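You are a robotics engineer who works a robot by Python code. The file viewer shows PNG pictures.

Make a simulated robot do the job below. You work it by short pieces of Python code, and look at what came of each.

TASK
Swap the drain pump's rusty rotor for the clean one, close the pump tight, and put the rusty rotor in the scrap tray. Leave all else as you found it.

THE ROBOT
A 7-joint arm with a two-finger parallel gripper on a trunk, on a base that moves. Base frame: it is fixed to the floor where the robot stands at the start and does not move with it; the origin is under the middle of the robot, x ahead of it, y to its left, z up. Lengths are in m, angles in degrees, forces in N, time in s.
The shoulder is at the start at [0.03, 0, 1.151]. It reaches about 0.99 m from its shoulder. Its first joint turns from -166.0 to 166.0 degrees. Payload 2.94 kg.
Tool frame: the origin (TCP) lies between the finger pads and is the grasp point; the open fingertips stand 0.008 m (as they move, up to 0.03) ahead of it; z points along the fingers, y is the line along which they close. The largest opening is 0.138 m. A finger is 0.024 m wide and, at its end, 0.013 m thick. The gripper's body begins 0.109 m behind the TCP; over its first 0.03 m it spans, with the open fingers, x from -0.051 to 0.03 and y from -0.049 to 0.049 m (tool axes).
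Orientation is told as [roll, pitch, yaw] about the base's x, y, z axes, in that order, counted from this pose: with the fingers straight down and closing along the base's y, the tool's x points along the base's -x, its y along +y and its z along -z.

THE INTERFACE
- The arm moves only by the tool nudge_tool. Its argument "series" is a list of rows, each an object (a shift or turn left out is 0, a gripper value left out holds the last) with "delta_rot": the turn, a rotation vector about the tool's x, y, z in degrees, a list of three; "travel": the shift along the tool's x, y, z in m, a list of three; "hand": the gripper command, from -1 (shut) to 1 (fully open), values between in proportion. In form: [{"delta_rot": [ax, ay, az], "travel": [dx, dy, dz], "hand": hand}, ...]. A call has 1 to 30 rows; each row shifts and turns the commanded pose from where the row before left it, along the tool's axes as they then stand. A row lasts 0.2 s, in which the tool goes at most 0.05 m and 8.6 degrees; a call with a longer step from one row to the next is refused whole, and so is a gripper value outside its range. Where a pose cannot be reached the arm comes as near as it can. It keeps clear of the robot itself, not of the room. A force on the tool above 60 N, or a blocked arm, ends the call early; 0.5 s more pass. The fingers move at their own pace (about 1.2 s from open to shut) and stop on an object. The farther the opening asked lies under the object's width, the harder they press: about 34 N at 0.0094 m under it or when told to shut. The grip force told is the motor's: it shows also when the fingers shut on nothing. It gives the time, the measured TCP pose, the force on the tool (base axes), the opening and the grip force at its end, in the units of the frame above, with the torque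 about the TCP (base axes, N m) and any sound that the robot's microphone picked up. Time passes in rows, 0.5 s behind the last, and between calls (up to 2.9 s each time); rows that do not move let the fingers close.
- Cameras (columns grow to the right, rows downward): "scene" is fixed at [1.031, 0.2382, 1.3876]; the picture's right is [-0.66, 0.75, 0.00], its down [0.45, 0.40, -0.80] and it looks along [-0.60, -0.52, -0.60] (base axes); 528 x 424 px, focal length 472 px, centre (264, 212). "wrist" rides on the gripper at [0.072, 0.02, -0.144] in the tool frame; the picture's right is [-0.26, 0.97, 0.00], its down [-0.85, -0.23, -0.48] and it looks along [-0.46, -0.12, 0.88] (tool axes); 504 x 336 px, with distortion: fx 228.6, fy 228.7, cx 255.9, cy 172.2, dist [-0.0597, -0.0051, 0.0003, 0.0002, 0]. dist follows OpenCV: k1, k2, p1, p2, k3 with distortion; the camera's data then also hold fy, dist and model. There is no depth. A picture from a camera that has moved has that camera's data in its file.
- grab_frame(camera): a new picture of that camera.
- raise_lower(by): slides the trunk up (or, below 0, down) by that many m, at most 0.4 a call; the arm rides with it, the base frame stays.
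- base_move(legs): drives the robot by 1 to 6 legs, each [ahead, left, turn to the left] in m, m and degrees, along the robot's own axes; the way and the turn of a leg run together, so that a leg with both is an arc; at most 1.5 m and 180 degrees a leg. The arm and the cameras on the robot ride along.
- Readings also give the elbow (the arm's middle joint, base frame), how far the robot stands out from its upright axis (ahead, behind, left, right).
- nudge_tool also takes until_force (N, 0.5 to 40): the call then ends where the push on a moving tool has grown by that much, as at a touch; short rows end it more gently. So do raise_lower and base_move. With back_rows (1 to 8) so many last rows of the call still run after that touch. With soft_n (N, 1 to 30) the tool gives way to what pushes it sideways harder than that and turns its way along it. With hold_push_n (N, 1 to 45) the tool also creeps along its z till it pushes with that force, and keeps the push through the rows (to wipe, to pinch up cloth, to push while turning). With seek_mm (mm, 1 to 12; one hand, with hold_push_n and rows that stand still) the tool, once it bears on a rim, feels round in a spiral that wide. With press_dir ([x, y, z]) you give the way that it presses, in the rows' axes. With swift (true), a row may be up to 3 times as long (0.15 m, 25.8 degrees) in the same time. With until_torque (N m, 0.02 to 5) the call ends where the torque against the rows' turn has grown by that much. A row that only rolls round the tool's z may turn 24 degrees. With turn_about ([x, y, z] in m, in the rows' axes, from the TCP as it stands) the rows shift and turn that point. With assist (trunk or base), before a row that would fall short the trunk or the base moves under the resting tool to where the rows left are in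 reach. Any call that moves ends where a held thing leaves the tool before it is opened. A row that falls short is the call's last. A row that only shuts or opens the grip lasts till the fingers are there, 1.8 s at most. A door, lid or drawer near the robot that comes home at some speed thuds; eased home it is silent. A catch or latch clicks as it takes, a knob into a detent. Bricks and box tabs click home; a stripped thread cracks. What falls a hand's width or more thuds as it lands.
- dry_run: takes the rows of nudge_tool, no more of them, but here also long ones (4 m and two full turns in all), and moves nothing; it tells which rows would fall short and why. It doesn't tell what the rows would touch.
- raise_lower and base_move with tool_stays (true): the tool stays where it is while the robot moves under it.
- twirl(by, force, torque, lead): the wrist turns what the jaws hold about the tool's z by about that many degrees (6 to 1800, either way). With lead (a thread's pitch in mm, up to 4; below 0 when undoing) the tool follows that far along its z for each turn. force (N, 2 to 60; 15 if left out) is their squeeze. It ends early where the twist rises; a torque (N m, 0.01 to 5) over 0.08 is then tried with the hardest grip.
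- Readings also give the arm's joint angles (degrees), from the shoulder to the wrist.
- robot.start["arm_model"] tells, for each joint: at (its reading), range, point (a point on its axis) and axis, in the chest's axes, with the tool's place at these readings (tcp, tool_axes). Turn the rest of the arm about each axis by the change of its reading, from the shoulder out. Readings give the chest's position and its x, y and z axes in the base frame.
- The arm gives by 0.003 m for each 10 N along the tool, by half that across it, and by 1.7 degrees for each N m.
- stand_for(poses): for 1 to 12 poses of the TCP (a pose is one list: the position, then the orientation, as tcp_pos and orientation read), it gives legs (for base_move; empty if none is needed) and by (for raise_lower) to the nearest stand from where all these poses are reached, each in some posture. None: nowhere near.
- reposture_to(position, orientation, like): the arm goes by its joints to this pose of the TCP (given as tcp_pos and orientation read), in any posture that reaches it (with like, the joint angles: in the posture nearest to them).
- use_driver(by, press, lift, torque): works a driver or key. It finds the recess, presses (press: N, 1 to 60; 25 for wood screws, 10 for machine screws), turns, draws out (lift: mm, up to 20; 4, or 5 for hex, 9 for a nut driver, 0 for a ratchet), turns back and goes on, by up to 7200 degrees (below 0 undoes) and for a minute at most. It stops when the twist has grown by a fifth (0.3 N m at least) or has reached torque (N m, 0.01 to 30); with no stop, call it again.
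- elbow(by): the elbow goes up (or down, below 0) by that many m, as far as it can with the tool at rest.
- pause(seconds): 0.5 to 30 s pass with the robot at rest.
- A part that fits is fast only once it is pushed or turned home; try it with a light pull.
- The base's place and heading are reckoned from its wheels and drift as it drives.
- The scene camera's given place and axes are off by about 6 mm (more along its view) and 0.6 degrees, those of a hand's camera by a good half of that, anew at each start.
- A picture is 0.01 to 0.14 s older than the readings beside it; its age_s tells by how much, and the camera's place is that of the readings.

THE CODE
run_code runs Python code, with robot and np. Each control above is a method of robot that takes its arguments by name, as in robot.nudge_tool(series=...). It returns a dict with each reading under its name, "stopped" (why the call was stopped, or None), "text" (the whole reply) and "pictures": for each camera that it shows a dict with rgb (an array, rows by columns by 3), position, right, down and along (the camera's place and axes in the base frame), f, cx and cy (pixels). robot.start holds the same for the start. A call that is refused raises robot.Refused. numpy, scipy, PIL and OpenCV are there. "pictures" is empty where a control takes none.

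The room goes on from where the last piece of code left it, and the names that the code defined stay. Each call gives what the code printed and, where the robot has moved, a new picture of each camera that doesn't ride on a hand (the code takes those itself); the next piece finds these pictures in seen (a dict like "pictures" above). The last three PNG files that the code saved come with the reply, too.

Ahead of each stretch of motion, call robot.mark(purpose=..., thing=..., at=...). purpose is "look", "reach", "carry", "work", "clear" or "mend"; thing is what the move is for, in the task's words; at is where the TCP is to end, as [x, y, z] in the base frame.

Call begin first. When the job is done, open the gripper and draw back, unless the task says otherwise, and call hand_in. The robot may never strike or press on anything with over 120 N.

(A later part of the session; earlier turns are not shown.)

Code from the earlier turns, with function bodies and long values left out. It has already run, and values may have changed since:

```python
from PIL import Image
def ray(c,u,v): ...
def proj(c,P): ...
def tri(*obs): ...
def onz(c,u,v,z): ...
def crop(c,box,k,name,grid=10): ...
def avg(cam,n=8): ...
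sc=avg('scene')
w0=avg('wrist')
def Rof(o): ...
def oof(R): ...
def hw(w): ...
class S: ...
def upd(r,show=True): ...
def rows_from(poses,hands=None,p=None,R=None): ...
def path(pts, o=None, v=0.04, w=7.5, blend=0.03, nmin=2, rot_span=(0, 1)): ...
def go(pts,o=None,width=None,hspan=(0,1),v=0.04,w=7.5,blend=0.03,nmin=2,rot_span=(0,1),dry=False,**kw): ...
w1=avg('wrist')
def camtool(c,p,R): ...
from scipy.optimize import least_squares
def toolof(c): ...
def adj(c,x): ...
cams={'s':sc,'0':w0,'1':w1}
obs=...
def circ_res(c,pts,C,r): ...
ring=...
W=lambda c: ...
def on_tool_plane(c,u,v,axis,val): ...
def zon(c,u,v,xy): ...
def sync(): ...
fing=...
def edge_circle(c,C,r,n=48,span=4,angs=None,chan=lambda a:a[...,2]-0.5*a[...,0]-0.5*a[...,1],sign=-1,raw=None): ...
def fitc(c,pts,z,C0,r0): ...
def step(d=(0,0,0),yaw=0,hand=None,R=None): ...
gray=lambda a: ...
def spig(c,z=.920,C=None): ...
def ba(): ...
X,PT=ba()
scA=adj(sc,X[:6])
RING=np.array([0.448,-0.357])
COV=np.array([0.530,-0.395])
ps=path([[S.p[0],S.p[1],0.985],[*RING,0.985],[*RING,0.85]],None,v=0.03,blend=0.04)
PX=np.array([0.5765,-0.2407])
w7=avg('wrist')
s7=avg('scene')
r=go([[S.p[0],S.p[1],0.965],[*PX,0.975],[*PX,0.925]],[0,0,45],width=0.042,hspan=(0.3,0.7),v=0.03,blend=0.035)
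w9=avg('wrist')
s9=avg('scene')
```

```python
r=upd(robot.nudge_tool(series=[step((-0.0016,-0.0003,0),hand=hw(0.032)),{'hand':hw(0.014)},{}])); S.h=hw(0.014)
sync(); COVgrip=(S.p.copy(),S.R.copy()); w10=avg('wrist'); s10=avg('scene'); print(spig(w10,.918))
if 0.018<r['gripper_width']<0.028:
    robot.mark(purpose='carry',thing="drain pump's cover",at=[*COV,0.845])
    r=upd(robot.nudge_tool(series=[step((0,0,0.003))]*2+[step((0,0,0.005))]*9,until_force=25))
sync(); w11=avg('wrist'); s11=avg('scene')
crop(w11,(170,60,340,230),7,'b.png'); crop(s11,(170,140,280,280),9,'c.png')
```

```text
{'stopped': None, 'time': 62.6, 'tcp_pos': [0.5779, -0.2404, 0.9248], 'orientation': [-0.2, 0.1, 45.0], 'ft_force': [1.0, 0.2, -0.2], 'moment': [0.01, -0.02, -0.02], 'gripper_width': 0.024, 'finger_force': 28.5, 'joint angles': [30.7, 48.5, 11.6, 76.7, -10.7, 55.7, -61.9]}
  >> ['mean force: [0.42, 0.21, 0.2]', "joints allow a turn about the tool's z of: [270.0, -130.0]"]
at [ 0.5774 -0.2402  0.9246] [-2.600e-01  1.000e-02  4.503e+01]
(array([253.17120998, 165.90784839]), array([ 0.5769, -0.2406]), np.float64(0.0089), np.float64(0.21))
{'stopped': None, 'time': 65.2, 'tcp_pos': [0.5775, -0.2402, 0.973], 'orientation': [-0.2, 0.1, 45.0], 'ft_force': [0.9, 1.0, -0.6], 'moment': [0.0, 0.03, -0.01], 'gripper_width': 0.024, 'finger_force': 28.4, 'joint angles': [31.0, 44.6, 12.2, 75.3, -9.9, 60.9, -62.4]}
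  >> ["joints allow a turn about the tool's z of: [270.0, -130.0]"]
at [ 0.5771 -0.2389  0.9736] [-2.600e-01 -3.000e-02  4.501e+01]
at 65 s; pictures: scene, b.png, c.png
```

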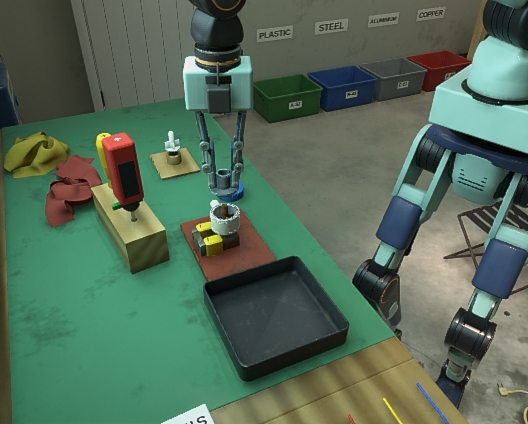

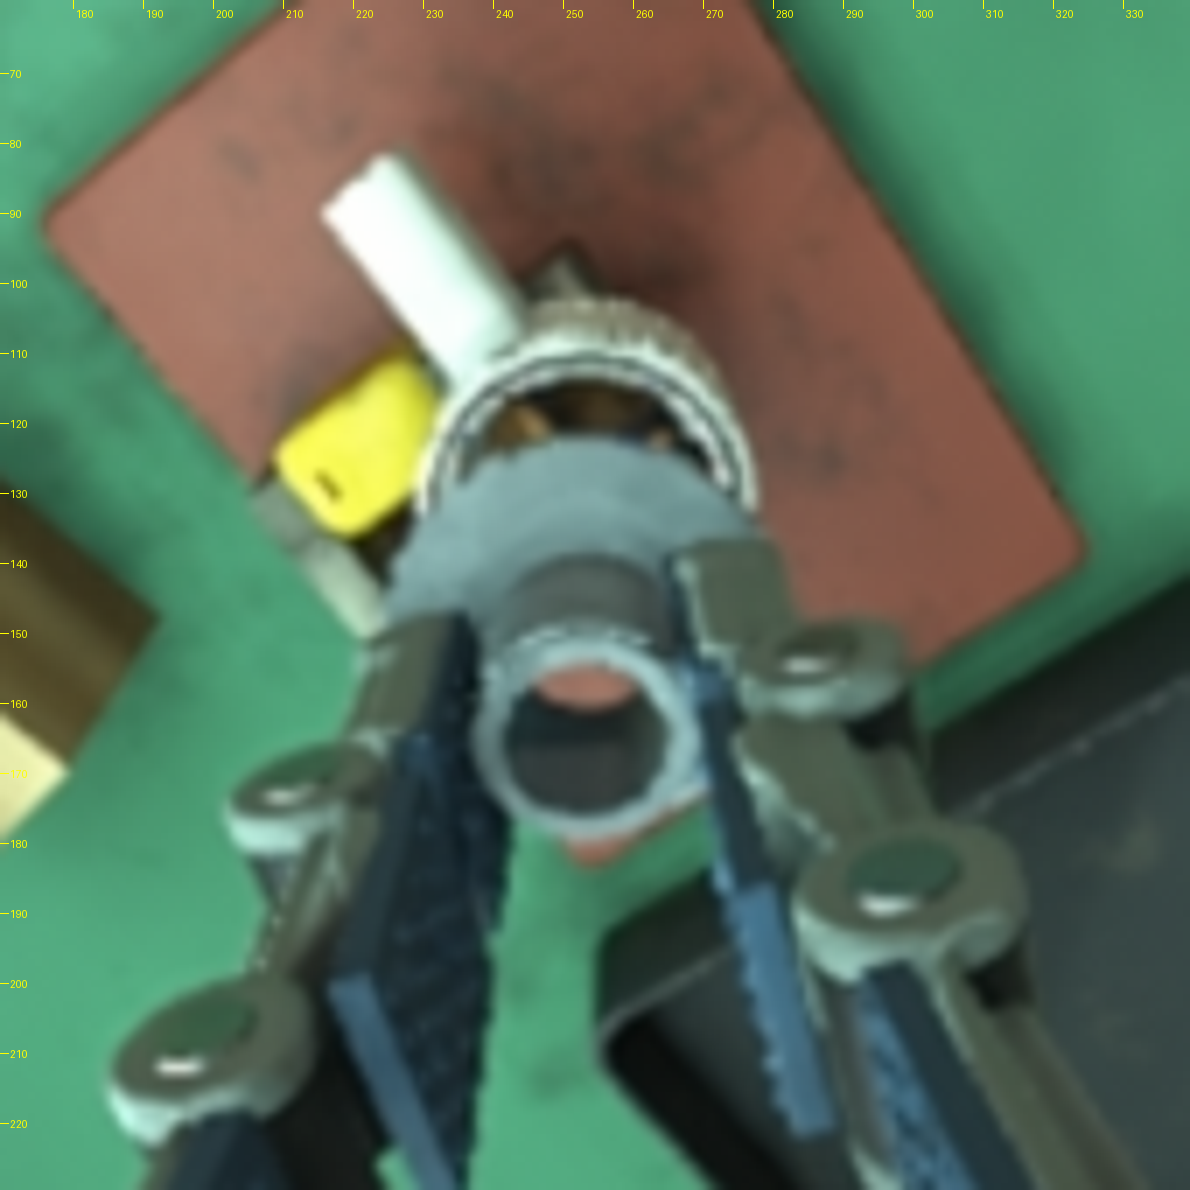

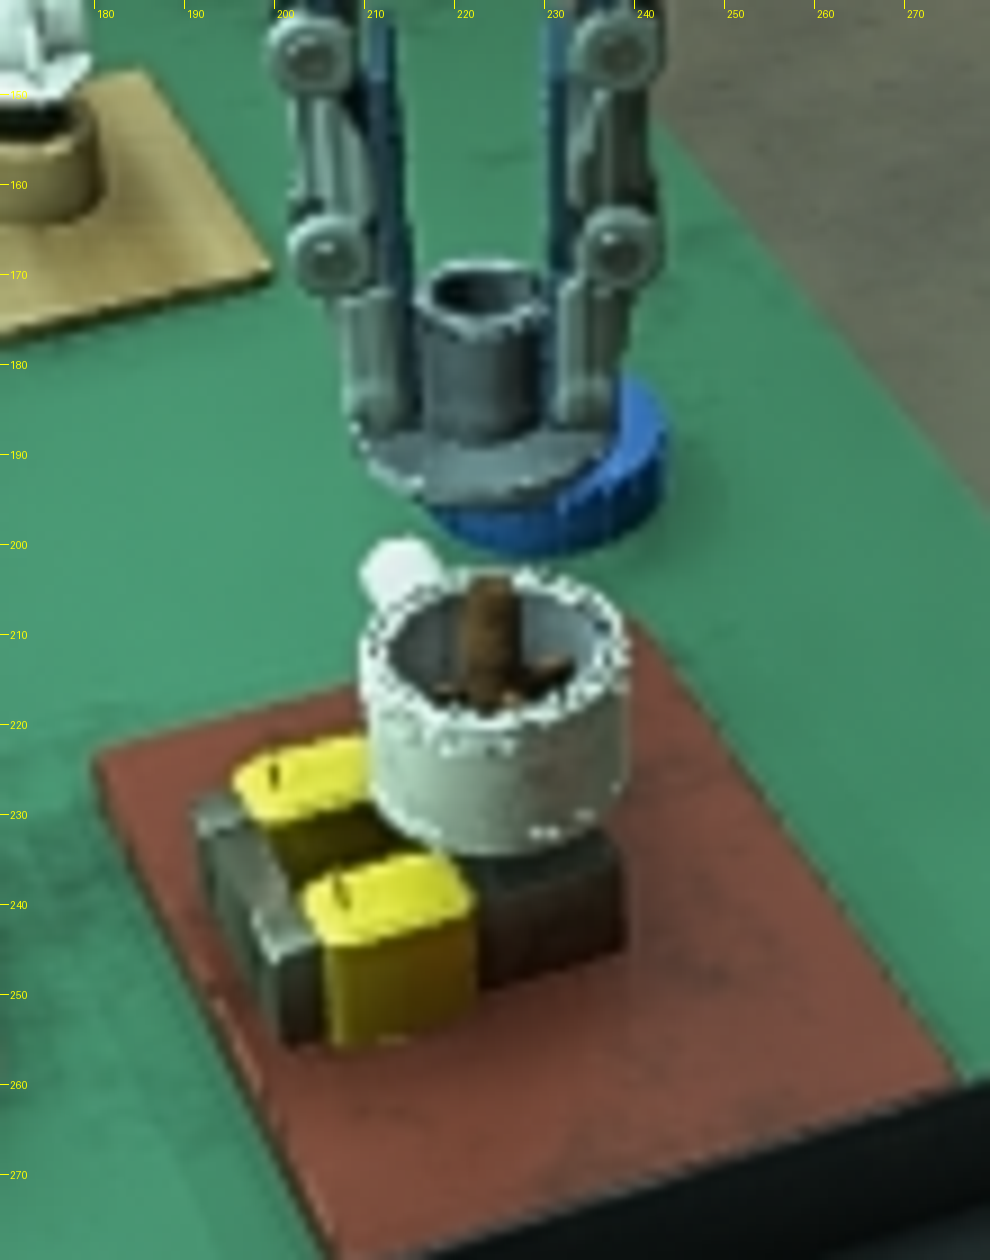

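```python
robot.mark(purpose='carry',thing="drain pump's cover",at=[*COV,0.846])
r=go([[*COV,0.972],[*COV,0.857]],[0,0,45],v=0.03,blend=0.06)
if not r['stopped']:
    r=upd(robot.nudge_tool(series=[step((0,0,-0.003))]*8,until_force=3))
sync(); w12=avg('wrist'); s12=avg('scene')
crop(w12,(0,0,504,336),3,'b.png',grid=20); crop(s12,(150,140,260,260),9,'c.png')
```

```text
{'stopped': None, 'time': 67.9, 'tcp_pos': [0.5305, -0.3944, 0.8562], 'orientation': [0.0, 0.1, 45.1], 'ft_force': [-0.6, -0.1, -0.3], 'moment': [0.0, -0.03, 0.0], 'gripper_width': 0.024, 'finger_force': 28.3, 'joint angles': [43.6, 60.8, 10.0, 64.3, -10.7, 55.8, -77.6]}
  >> ["joints allow a turn about the tool's z of: [280.0, -110.0]"]
{'stopped': "stopped in row 6: the force on the tool changed by as much as was asked; the commanded pose now lies on the row's line, as far along as the tool got", 'time': 69.6, 'tcp_pos': [0.528, -0.3957, 0.846], 'orientation': [0.0, 0.1, 45.1], 'ft_force': [0.0, 0.7, 0.9], 'moment': [0.0, 0.04, 0.03], 'gripper_width': 0.024, 'finger_force': 28.5, 'joint angles': [43.5, 61.8, 9.9, 64.1, -10.8, 54.9, -77.5]}
  >> ["joints allow a turn about the tool's z of: [280.0, -110.0]", "stopped in row 6: the force on the tool changed by as much as was asked; the commanded pose now lies on the row's line, as far along as the tool got"]
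at [ 0.5299 -0.3949  0.8464] [ 5.000e-02 -3.000e-02  4.501e+01]
at 70 s; pictures: scene, b.png, c.png
```

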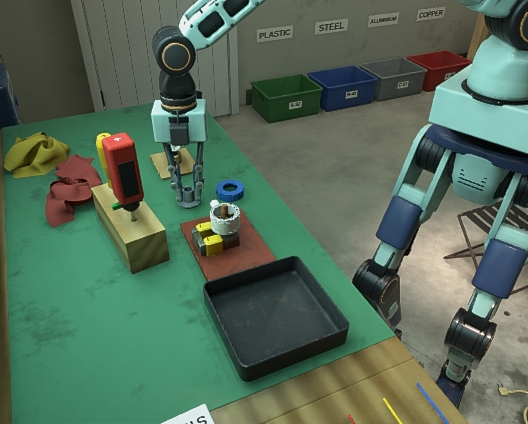

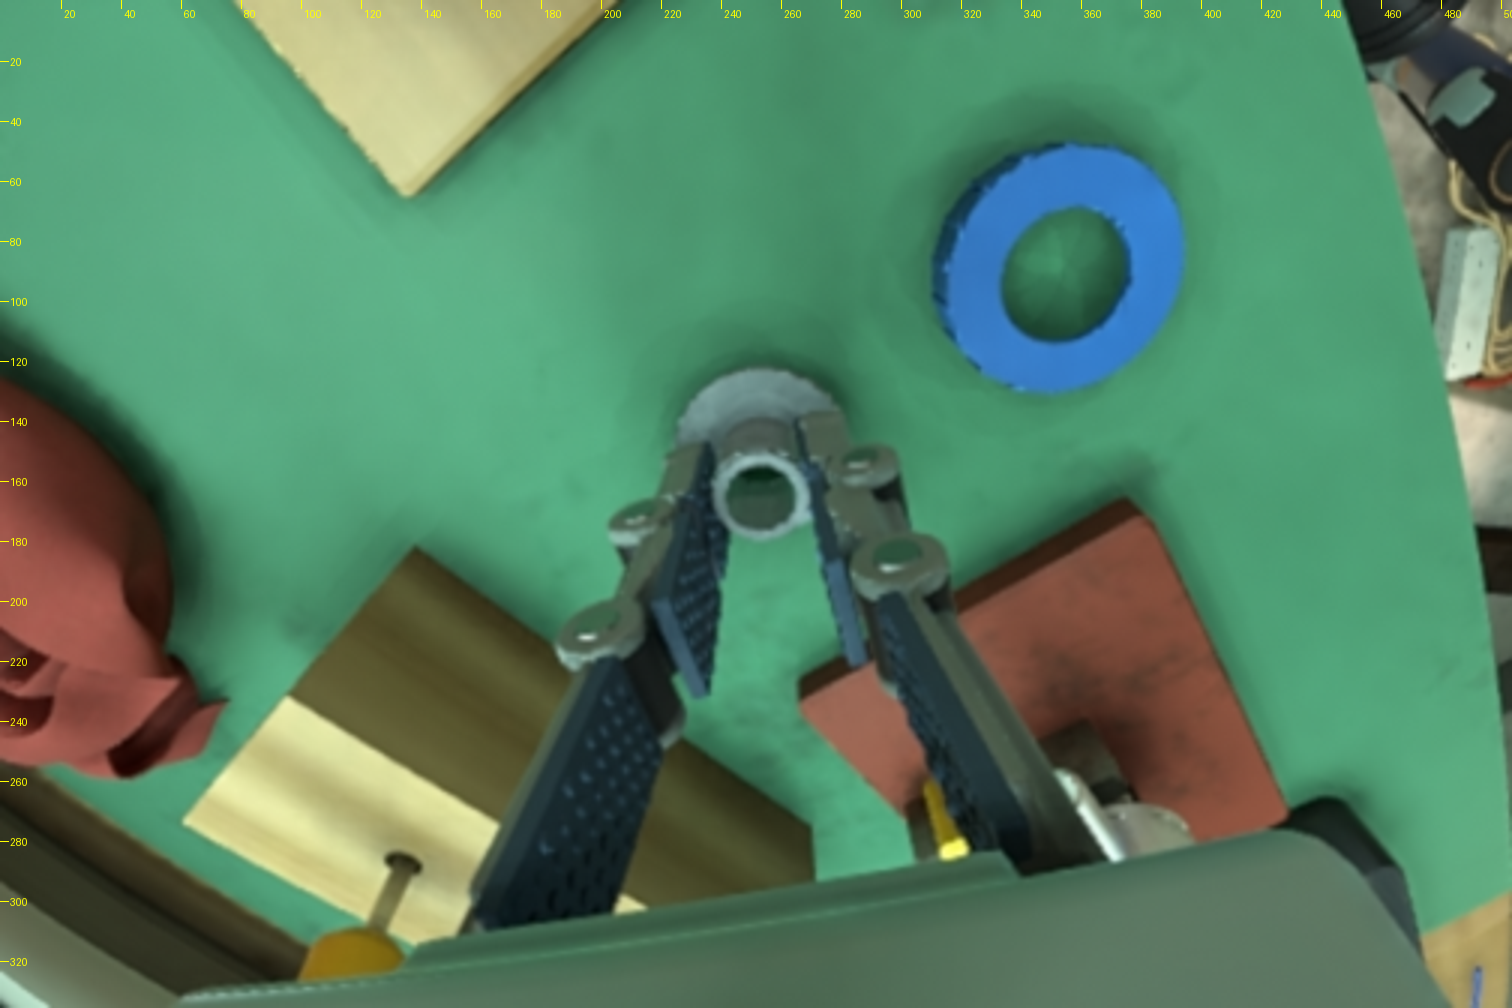

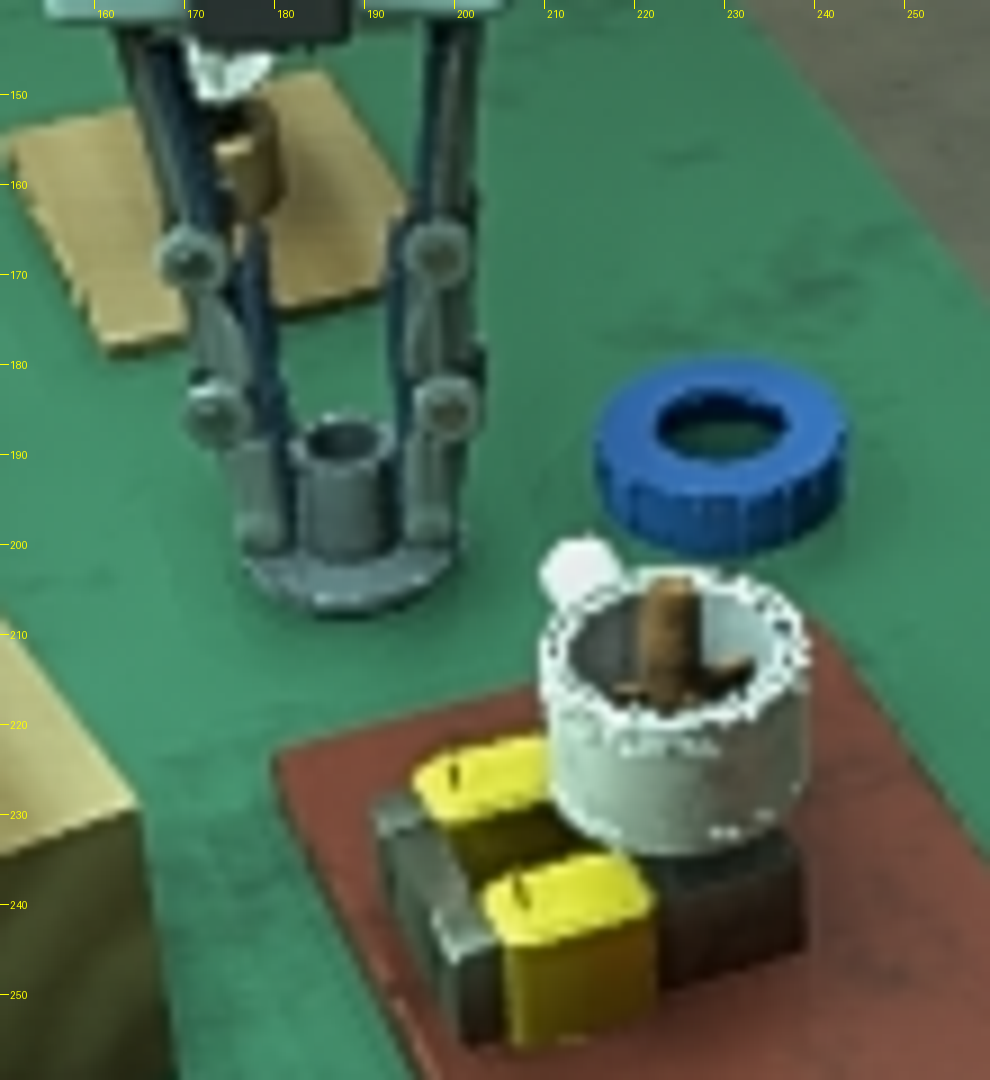

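```python
print('stem top',zon(scA,223.8,205,PX),'rim',zon(scA,224,210.8,PX),'flange top',zon(scA,223.8,209.6,PX))
COVp=S.p.copy()
robot.mark(purpose='clear',thing="drain pump's cover",at=COVp.tolist())
r=upd(robot.nudge_tool(series=[{'hand':hw(0.038)}])); S.h=hw(0.038)
w13=avg('wrist',4); sync(); print(spig(w13,.918-.9246+COVp[2],COVp[:2]))
robot.mark(purpose='reach',thing="rusty rotor",at=[*PX,0.924])
r=go([[S.p[0],S.p[1],0.955],[*PX,0.965],[*PX,0.927]],[0,0,45],width=0.028,hspan=(0.3,0.7),v=0.03,blend=0.03)
sync(); w14=avg('wrist'); s14=avg('scene')
crop(w14,(200,100,310,200),10,'b.png'); crop(s14,(190,170,260,250),13,'c.png')
```

```text
stem top [ 0.5766 -0.2408  0.9012] rim [ 0.5767 -0.2409  0.8887] flange top [ 0.5769 -0.241   0.8913]
{'stopped': None, 'time': 70.2, 'tcp_pos': [0.528, -0.3957, 0.846], 'orientation': [0.0, 0.1, 45.1], 'ft_force': [-0.6, 0.0, 0.5], 'moment': [0.0, 0.0, 0.0], 'gripper_width': 0.0376, 'finger_force': 0.0, 'joint angles': [43.5, 61.8, 9.9, 64.2, -10.8, 54.9, -77.5]}
  >> ['mean force: [0.09, -0.03, 0.36]', "joints allow a turn about the tool's z of: [280.0, -110.0]"]
at [ 0.5299 -0.3948  0.8463] [ 6.000e-02 -1.000e-02  4.501e+01]
(array([253.09727255, 165.85309132]), array([ 0.5294, -0.3953]), np.float64(0.0089), np.float64(0.15))
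{'stopped': None, 'time': 73.3, 'tcp_pos': [0.576, -0.24, 0.9262], 'orientation': [0.3, 0.1, 45.1], 'ft_force': [-0.5, 0.3, 0.0], 'moment': [0.0, 0.02, -0.03], 'gripper_width': 0.0281, 'finger_force': 0.0, 'joint angles': [30.5, 48.4, 11.0, 76.4, -9.9, 56.3, -62.6]}
  >> ["joints allow a turn about the tool's z of: [270.0, -130.0]"]
at [ 0.5761 -0.2407  0.9277] [1.400e-01 3.000e-02 4.484e+01]
at 73 s; pictures: scene, b.png, c.png
```

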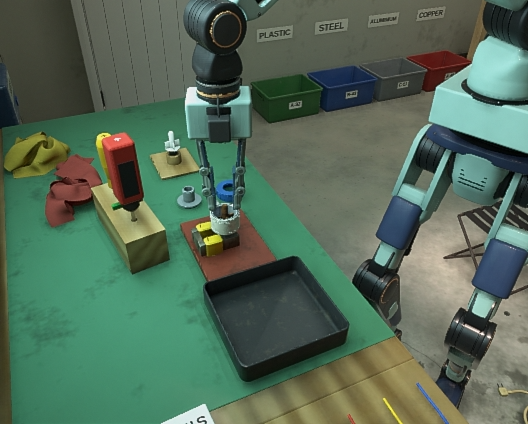

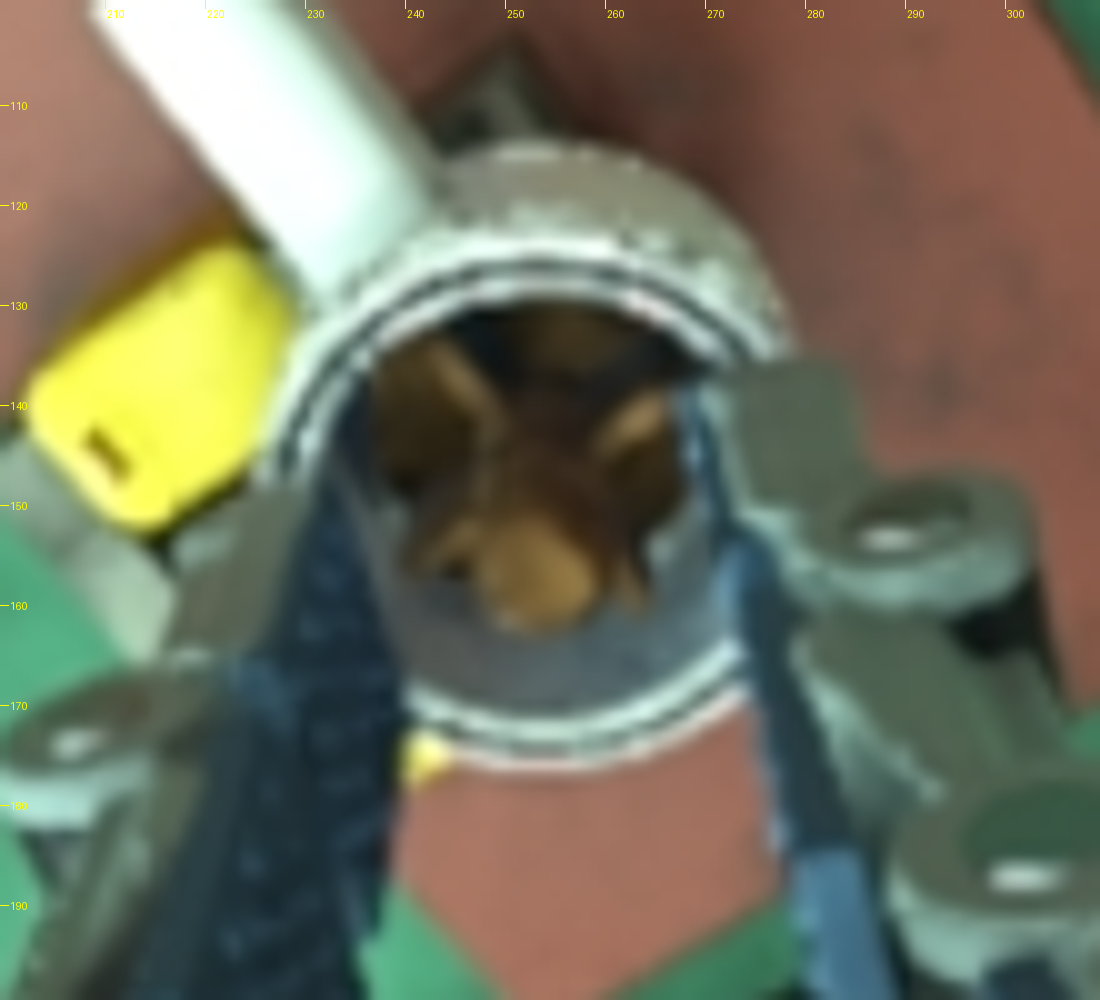

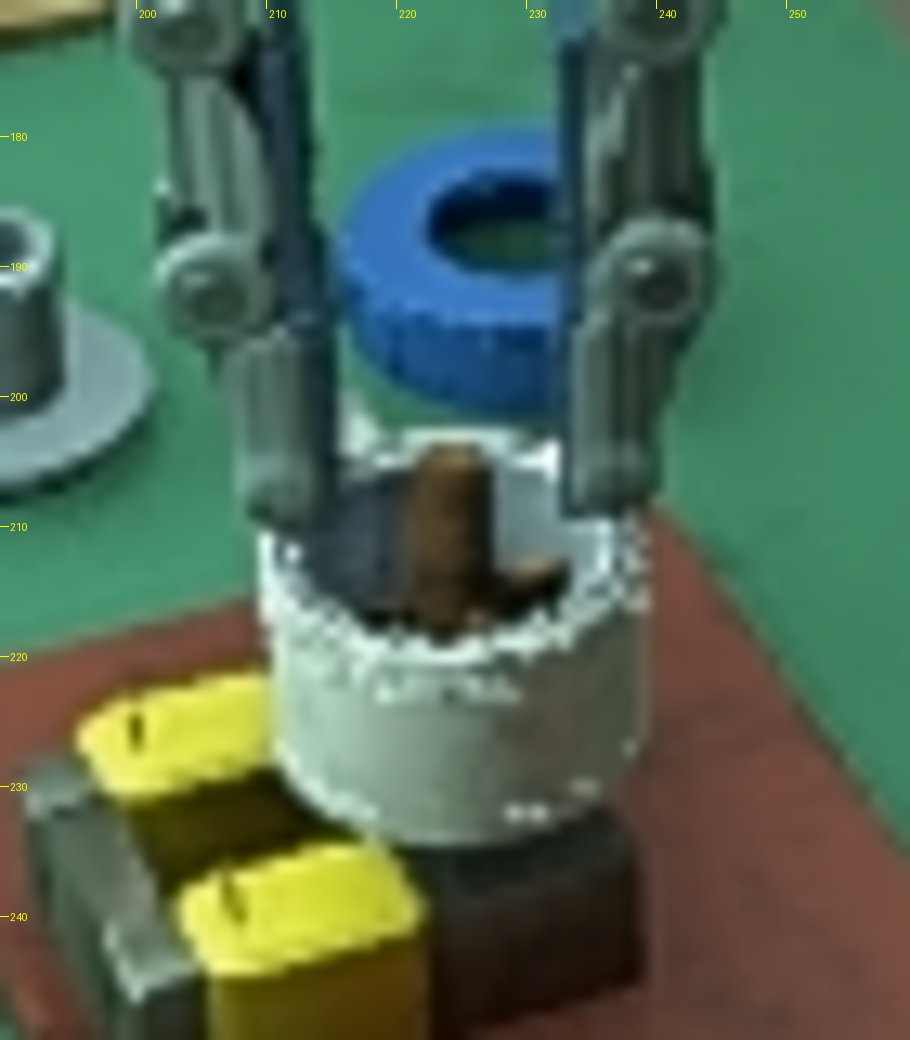

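```python
p,R=toolof(w14)
for uv,y in [((213,210.2),-.016),((235,209.4),.016)]:
    q=p+R@[-.0112,y,.029]; print(zon(scA,*uv,q[:2]),q.round(4))
for uv in [(268,136),(232.5,147)]: print(on_tool_plane(w14,*uv,0,.0112))
print('stem',onz(W(w14),253.3,157.3,.9012),tri((W(w14),253.3,157.3),(scA,224,204.9)),p.round(4))
cw=W(w14); pts=edge_circle(cw,np.r_[PX,.8887],.0195,span=2,angs=list(range(185,260,8))+list(range(15,75,8)),chan=gray,sign=1); print(fitc(cw,pts,.8887,PX,.02))
```

```text
[ 0.5973 -0.2459  0.899 ] [ 0.5953 -0.2441  0.8987]
[ 0.5709 -0.2196  0.8992] [ 0.5727 -0.2214  0.8987]
[0.0112 0.0153 0.0323]
[ 0.0112 -0.0146  0.0281]
stem [ 0.5774 -0.2401  0.9012] (array([ 0.577 , -0.2401,  0.902 ]), [0.0002, 0.0002]) [ 0.5761 -0.2407  0.9277]
(array([ 0.5772, -0.2399,  0.02  ]), np.float64(0.07))
at 73 s; pictures: none, as the robot has not moved
```

```python
robot.mark(purpose='reach',thing="rusty rotor",at=[0.577,-0.2402,0.920])
r=upd(robot.nudge_tool(series=[step((0.0005,0.0003,-0.004),hand=hw(0.024)),step((0.0004,0.0003,-0.0033),hand=hw(0.02)),{'hand':-1},{}])); S.h=-1
sync(); ROTgrip=(S.p.copy(),S.R.copy()); w15=avg('wrist'); s15=avg('scene')
if 0.006<r['gripper_width']<0.015 and np.linalg.norm(r['ft_force'])<8:
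    robot.mark(purpose='work',thing="rusty rotor (pull out)",at=[0.577,-0.2402,0.945])
    r=upd(robot.nudge_tool(series=[step((0,0,0.002))]*2+[step((0,0,0.004))]*3,until_force=25))
sync(); w16=avg('wrist'); s16=avg('scene')
crop(s15,(190,170,260,250),10,'a.png');crop(w16,(200,100,310,200),10,'b.png'); crop(s16,(190,160,260,250),10,'c.png')
```

```text
{'stopped': None, 'time': 74.6, 'tcp_pos': [0.5784, -0.2414, 0.9191], 'orientation': [0.2, 0.0, 45.1], 'ft_force': [-0.5, 0.0, 0.9], 'moment': [-0.05, -0.07, 0.01], 'gripper_width': 0.0119, 'finger_force': 34.1, 'joint angles': [30.4, 49.2, 10.9, 76.3, -10.0, 55.6, -62.4]}
  >> ['mean force: [0.63, -0.27, -0.07]', "joints allow a turn about the tool's z of: [270.0, -130.0]"]
at [ 0.5773 -0.2416  0.9193] [1.300e-01 2.000e-02 4.496e+01]
{'stopped': None, 'time': 76.0, 'tcp_pos': [0.5773, -0.2422, 0.9374], 'orientation': [0.2, 0.0, 45.1], 'ft_force': [-1.1, 0.7, -0.7], 'moment': [0.01, -0.01, 0.0], 'gripper_width': 0.0119, 'finger_force': 33.4, 'joint angles': [30.5, 47.7, 11.1, 76.0, -9.7, 57.3, -62.6]}
  >> ["joints allow a turn about the tool's z of: [270.0, -130.0]"]
at [ 0.5772 -0.2401  0.9363] [ 0.12 -0.1  44.99]
at 76 s; pictures: scene, a.png, b.png, c.png
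```

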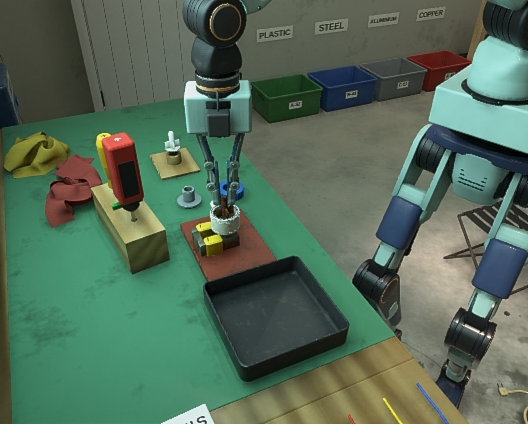

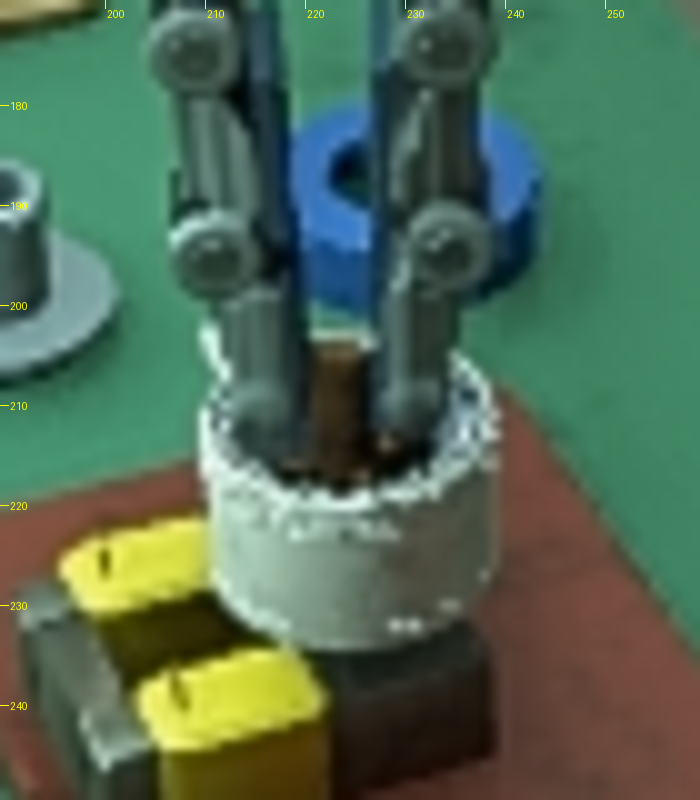

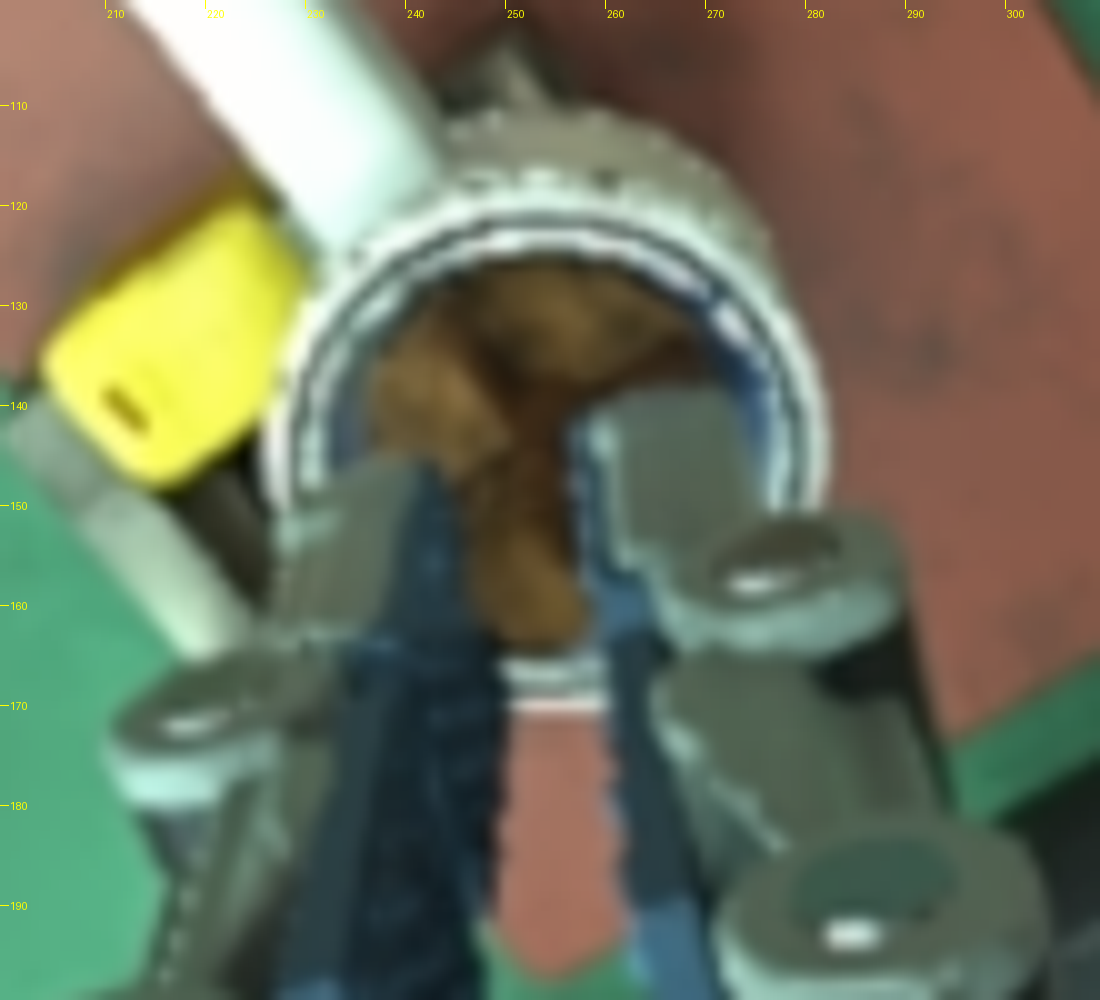

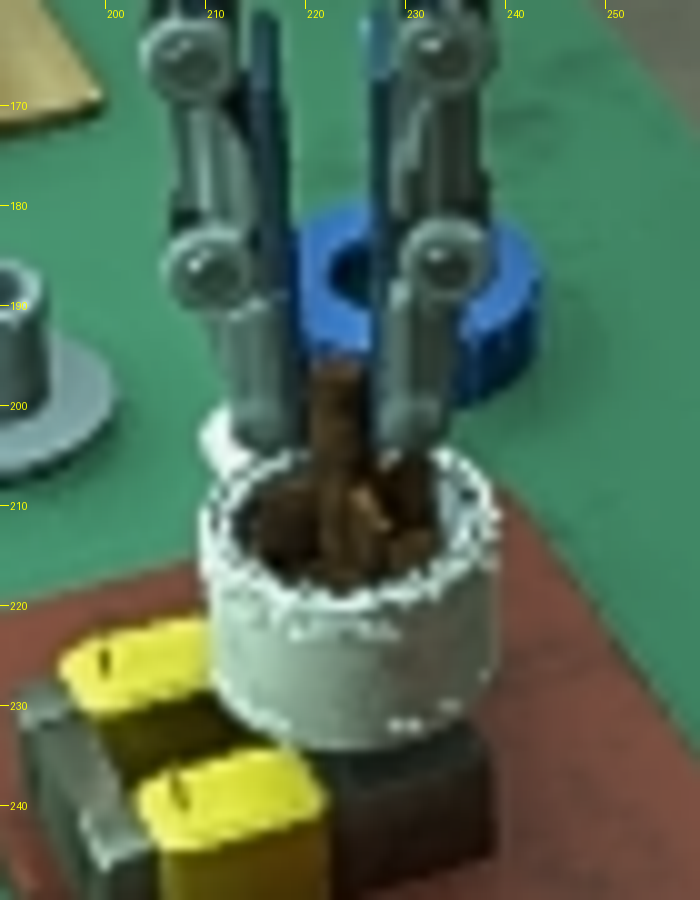

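```python
TR=np.array([0.650,-0.075])
robot.mark(purpose='carry',thing="rusty rotor",at=[*TR,0.90])
r=go([[S.p[0],S.p[1],1.04],[*TR,1.02],[*TR,0.935]],[0,0,45],v=0.022,blend=0.03)
sync(); w17=avg('wrist'); s17=avg('scene')
crop(w17,(0,0,504,336),3,'b.png',grid=20); crop(s17,(190,190,330,340),7,'c.png')
```

```text
{'stopped': None, 'time': 80.2, 'tcp_pos': [0.652, -0.0776, 0.9326], 'orientation': [0.2, 0.1, 45.1], 'ft_force': [0.4, -0.9, -0.7], 'moment': [0.01, 0.01, 0.01], 'gripper_width': 0.0119, 'finger_force': 34.1, 'joint angles': [13.4, 52.6, 11.6, 67.0, -10.4, 61.5, -46.2]}
  >> ["joints allow a turn about the tool's z of: [250.0, -140.0]"]
at [ 0.6519 -0.0776  0.9339] [ 1.400e-01 -2.000e-02  4.495e+01]
at 80 s; pictures: scene, b.png, c.png
```

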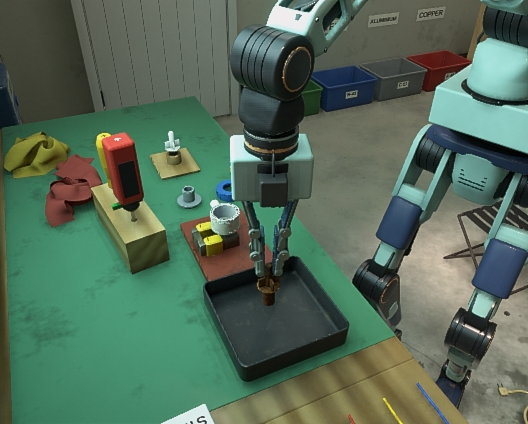

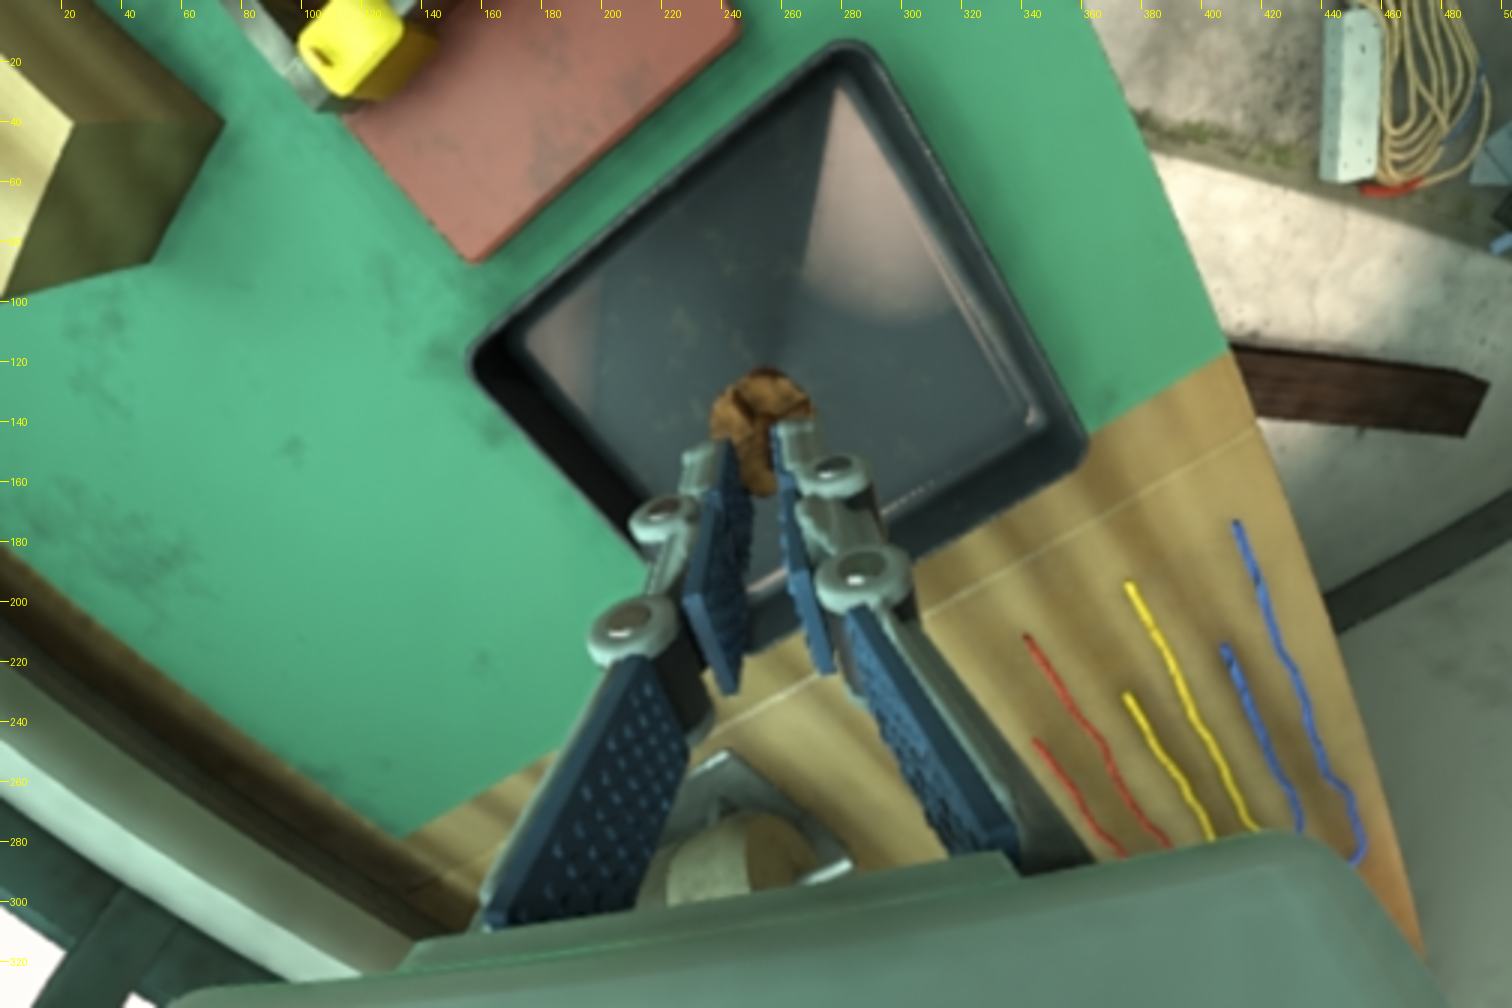

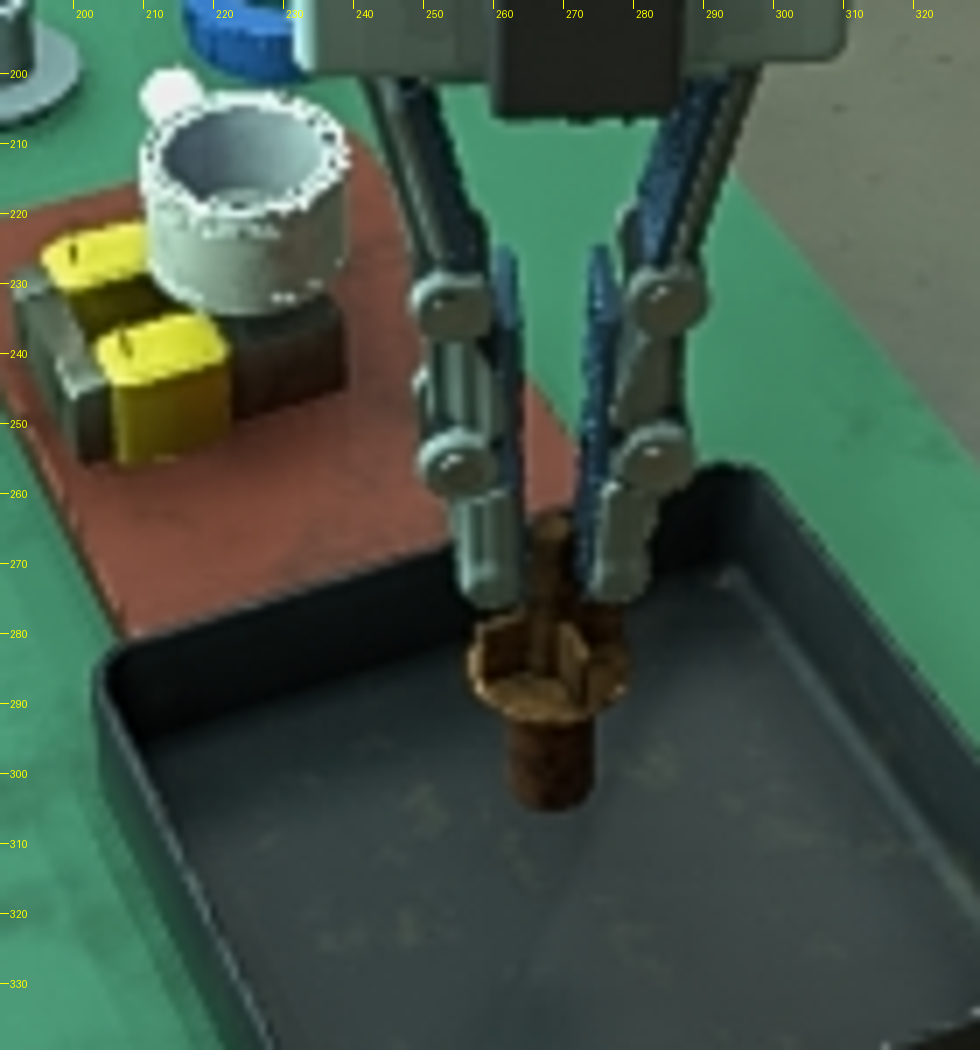

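```python
C=S.p[:2]; tow=scA['position'][:2]-C; tow/=np.linalg.norm(tow)
print('top',zon(scA,268.4,264.7,C),'disc',zon(scA,268,292.3,C+tow*.0165),'bottom',zon(scA,268.2,305.2,C+tow*.0095),'dia',12.5*((np.r_[C,.85]-scA['position'])@scA['along'])/471.5,23.3*((np.r_[C,.87]-scA['position'])@scA['along'])/471.5)
from scipy.ndimage import map_coordinates
def rect(c,A,B,z0,z1,W_=900,H=220):
    P=[[proj(c,[*(A+(B-A)*i/W_),z1+(z0-z1)*j/H]) for i in range(0,W_,3)] for j in range(0,H,3)]; P=np.array(P)
    return np.stack([map_coordinates(c['rgb'][...,k].astype(float),[P[...,1],P[...,0]],order=3) for k in range(3)],-1).clip(0,255).astype(np.uint8)
A=onz(W(w1),385,50,.845)[:2]; B=onz(W(w1),497,27,.845)[:2]; print(A,B)
ims=[rect(W(c),B+(B-A)*.1,A-(B-A)*.1,.80,.85) for c in (w0,w1)]
Image.fromarray(np.vstack(ims)).resize((1200,592),Image.BICUBIC).save('a.png')
```

```text
top [ 0.6506 -0.0761  0.918 ] disc [ 0.663  -0.0653  0.8792] bottom [ 0.6572 -0.0692  0.8438] dia 0.018805237378795688 0.03445464811044123
[ 0.5396 -0.109 ] [0.6033 0.0291]
at 80 s; pictures: a.png
```

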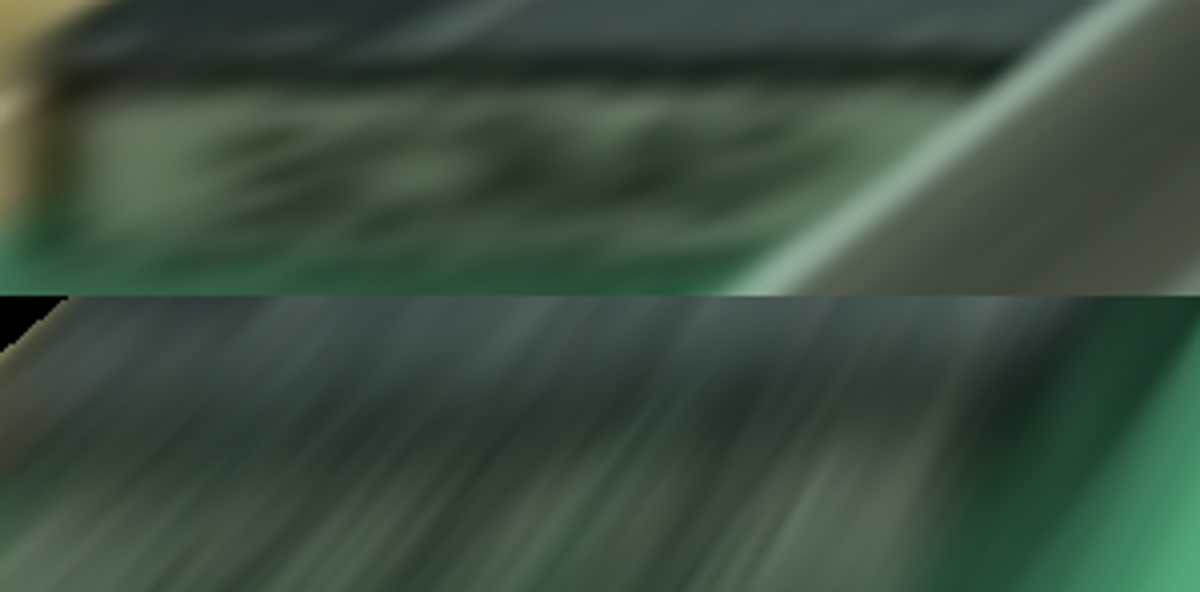

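```python
robot.mark(purpose='carry',thing="rusty rotor",at=[*S.p[:2],0.90])
r=upd(robot.nudge_tool(series=[step((0,0,-0.005))]*5+[step((0,0,-0.003))]*7,until_force=3))
sync(); s18=avg('scene'); crop(s18,(220,240,320,340),9,'c.png')
```

```text
{'stopped': "stopped in row 9: the force on the tool changed by as much as was asked; the commanded pose now lies on the row's line, as far along as the tool got", 'time': 82.5, 'tcp_pos': [0.65, -0.0756, 0.901], 'orientation': [0.2, 0.1, 45.1], 'ft_force': [-0.3, 0.1, 0.4], 'moment': [-0.04, -0.03, -0.01], 'gripper_width': 0.0119, 'finger_force': 34.1, 'joint angles': [13.2, 54.9, 11.2, 68.2, -10.8, 57.9, -45.8]}
  >> ["joints allow a turn about the tool's z of: [250.0, -150.0]", "stopped in row 9: the force on the tool changed by as much as was asked; the commanded pose now lies on the row's line, as far along as the tool got"]
at [ 0.649  -0.077   0.9011] [ 1.0e-01 -3.0e-02  4.5e+01]
at 82 s; pictures: scene, c.png
```

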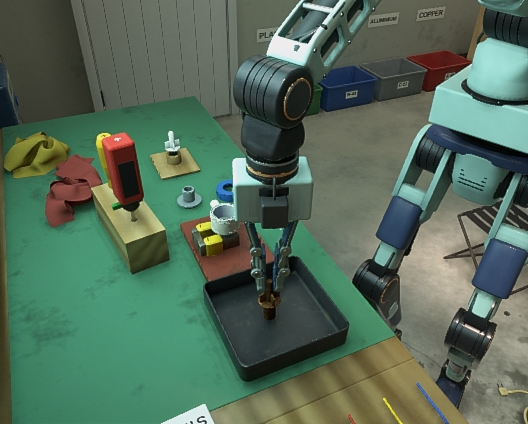

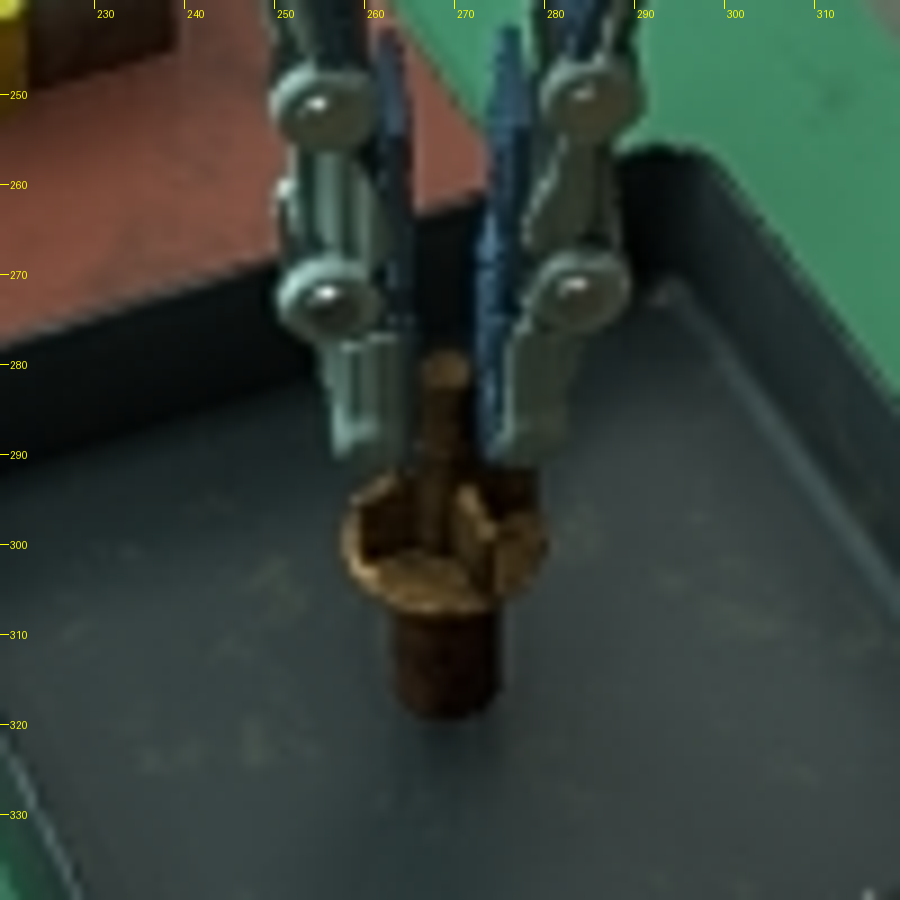

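```python
robot.mark(purpose='clear',thing="rusty rotor",at=S.p.tolist())
r=upd(robot.nudge_tool(series=[{'hand':hw(0.032)}])); S.h=hw(0.032)
sync()
robot.mark(purpose='reach',thing="clean rotor",at=[0.4496,-0.537,0.906])
r=go([[S.p[0],S.p[1],0.97],[0.601,-0.187,0.97]],[0,0,45],v=0.03,blend=0.04)
sync(); w19=avg('wrist'); s19=avg('scene')
uv=proj(W(w19),[*PX,.87]).astype(int); print(uv)
crop(w19,(0,0,504,336),3,'a.png',grid=20); crop(w19,(uv[0]-45,max(0,uv[1]-45),uv[0]+45,uv[1]+45),11,'b.png')
```

```text
{'stopped': None, 'time': 83.0, 'tcp_pos': [0.6503, -0.0744, 0.9016], 'orientation': [0.2, 0.0, 45.1], 'ft_force': [0.5, 0.0, 0.3], 'moment': [-0.01, -0.03, 0.01], 'gripper_width': 0.0317, 'finger_force': 0.0, 'joint angles': [13.1, 54.8, 11.2, 68.5, -10.8, 57.8, -45.7]}
  >> ['mean force: [-0.06, -0.42, 0.05]', "joints allow a turn about the tool's z of: [250.0, -150.0]"]
at [ 0.6492 -0.0758  0.9001] [ 0.1   0.06 44.95]
{'stopped': None, 'time': 85.2, 'tcp_pos': [0.6032, -0.1858, 0.9747], 'orientation': [0.3, 0.0, 45.1], 'ft_force': [0.7, 0.2, 0.2], 'moment': [0.0, 0.05, 0.03], 'gripper_width': 0.0317, 'finger_force': 0.0, 'joint angles': [24.9, 45.5, 11.5, 73.5, -9.2, 62.0, -57.3]}
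  >> ["joints allow a turn about the tool's z of: [260.0, -130.0]"]
at [ 0.6018 -0.1859  0.9737] [ 8.000e-02 -3.000e-02  4.496e+01]
[219  81]
at 85 s; pictures: scene, a.png, b.png
```

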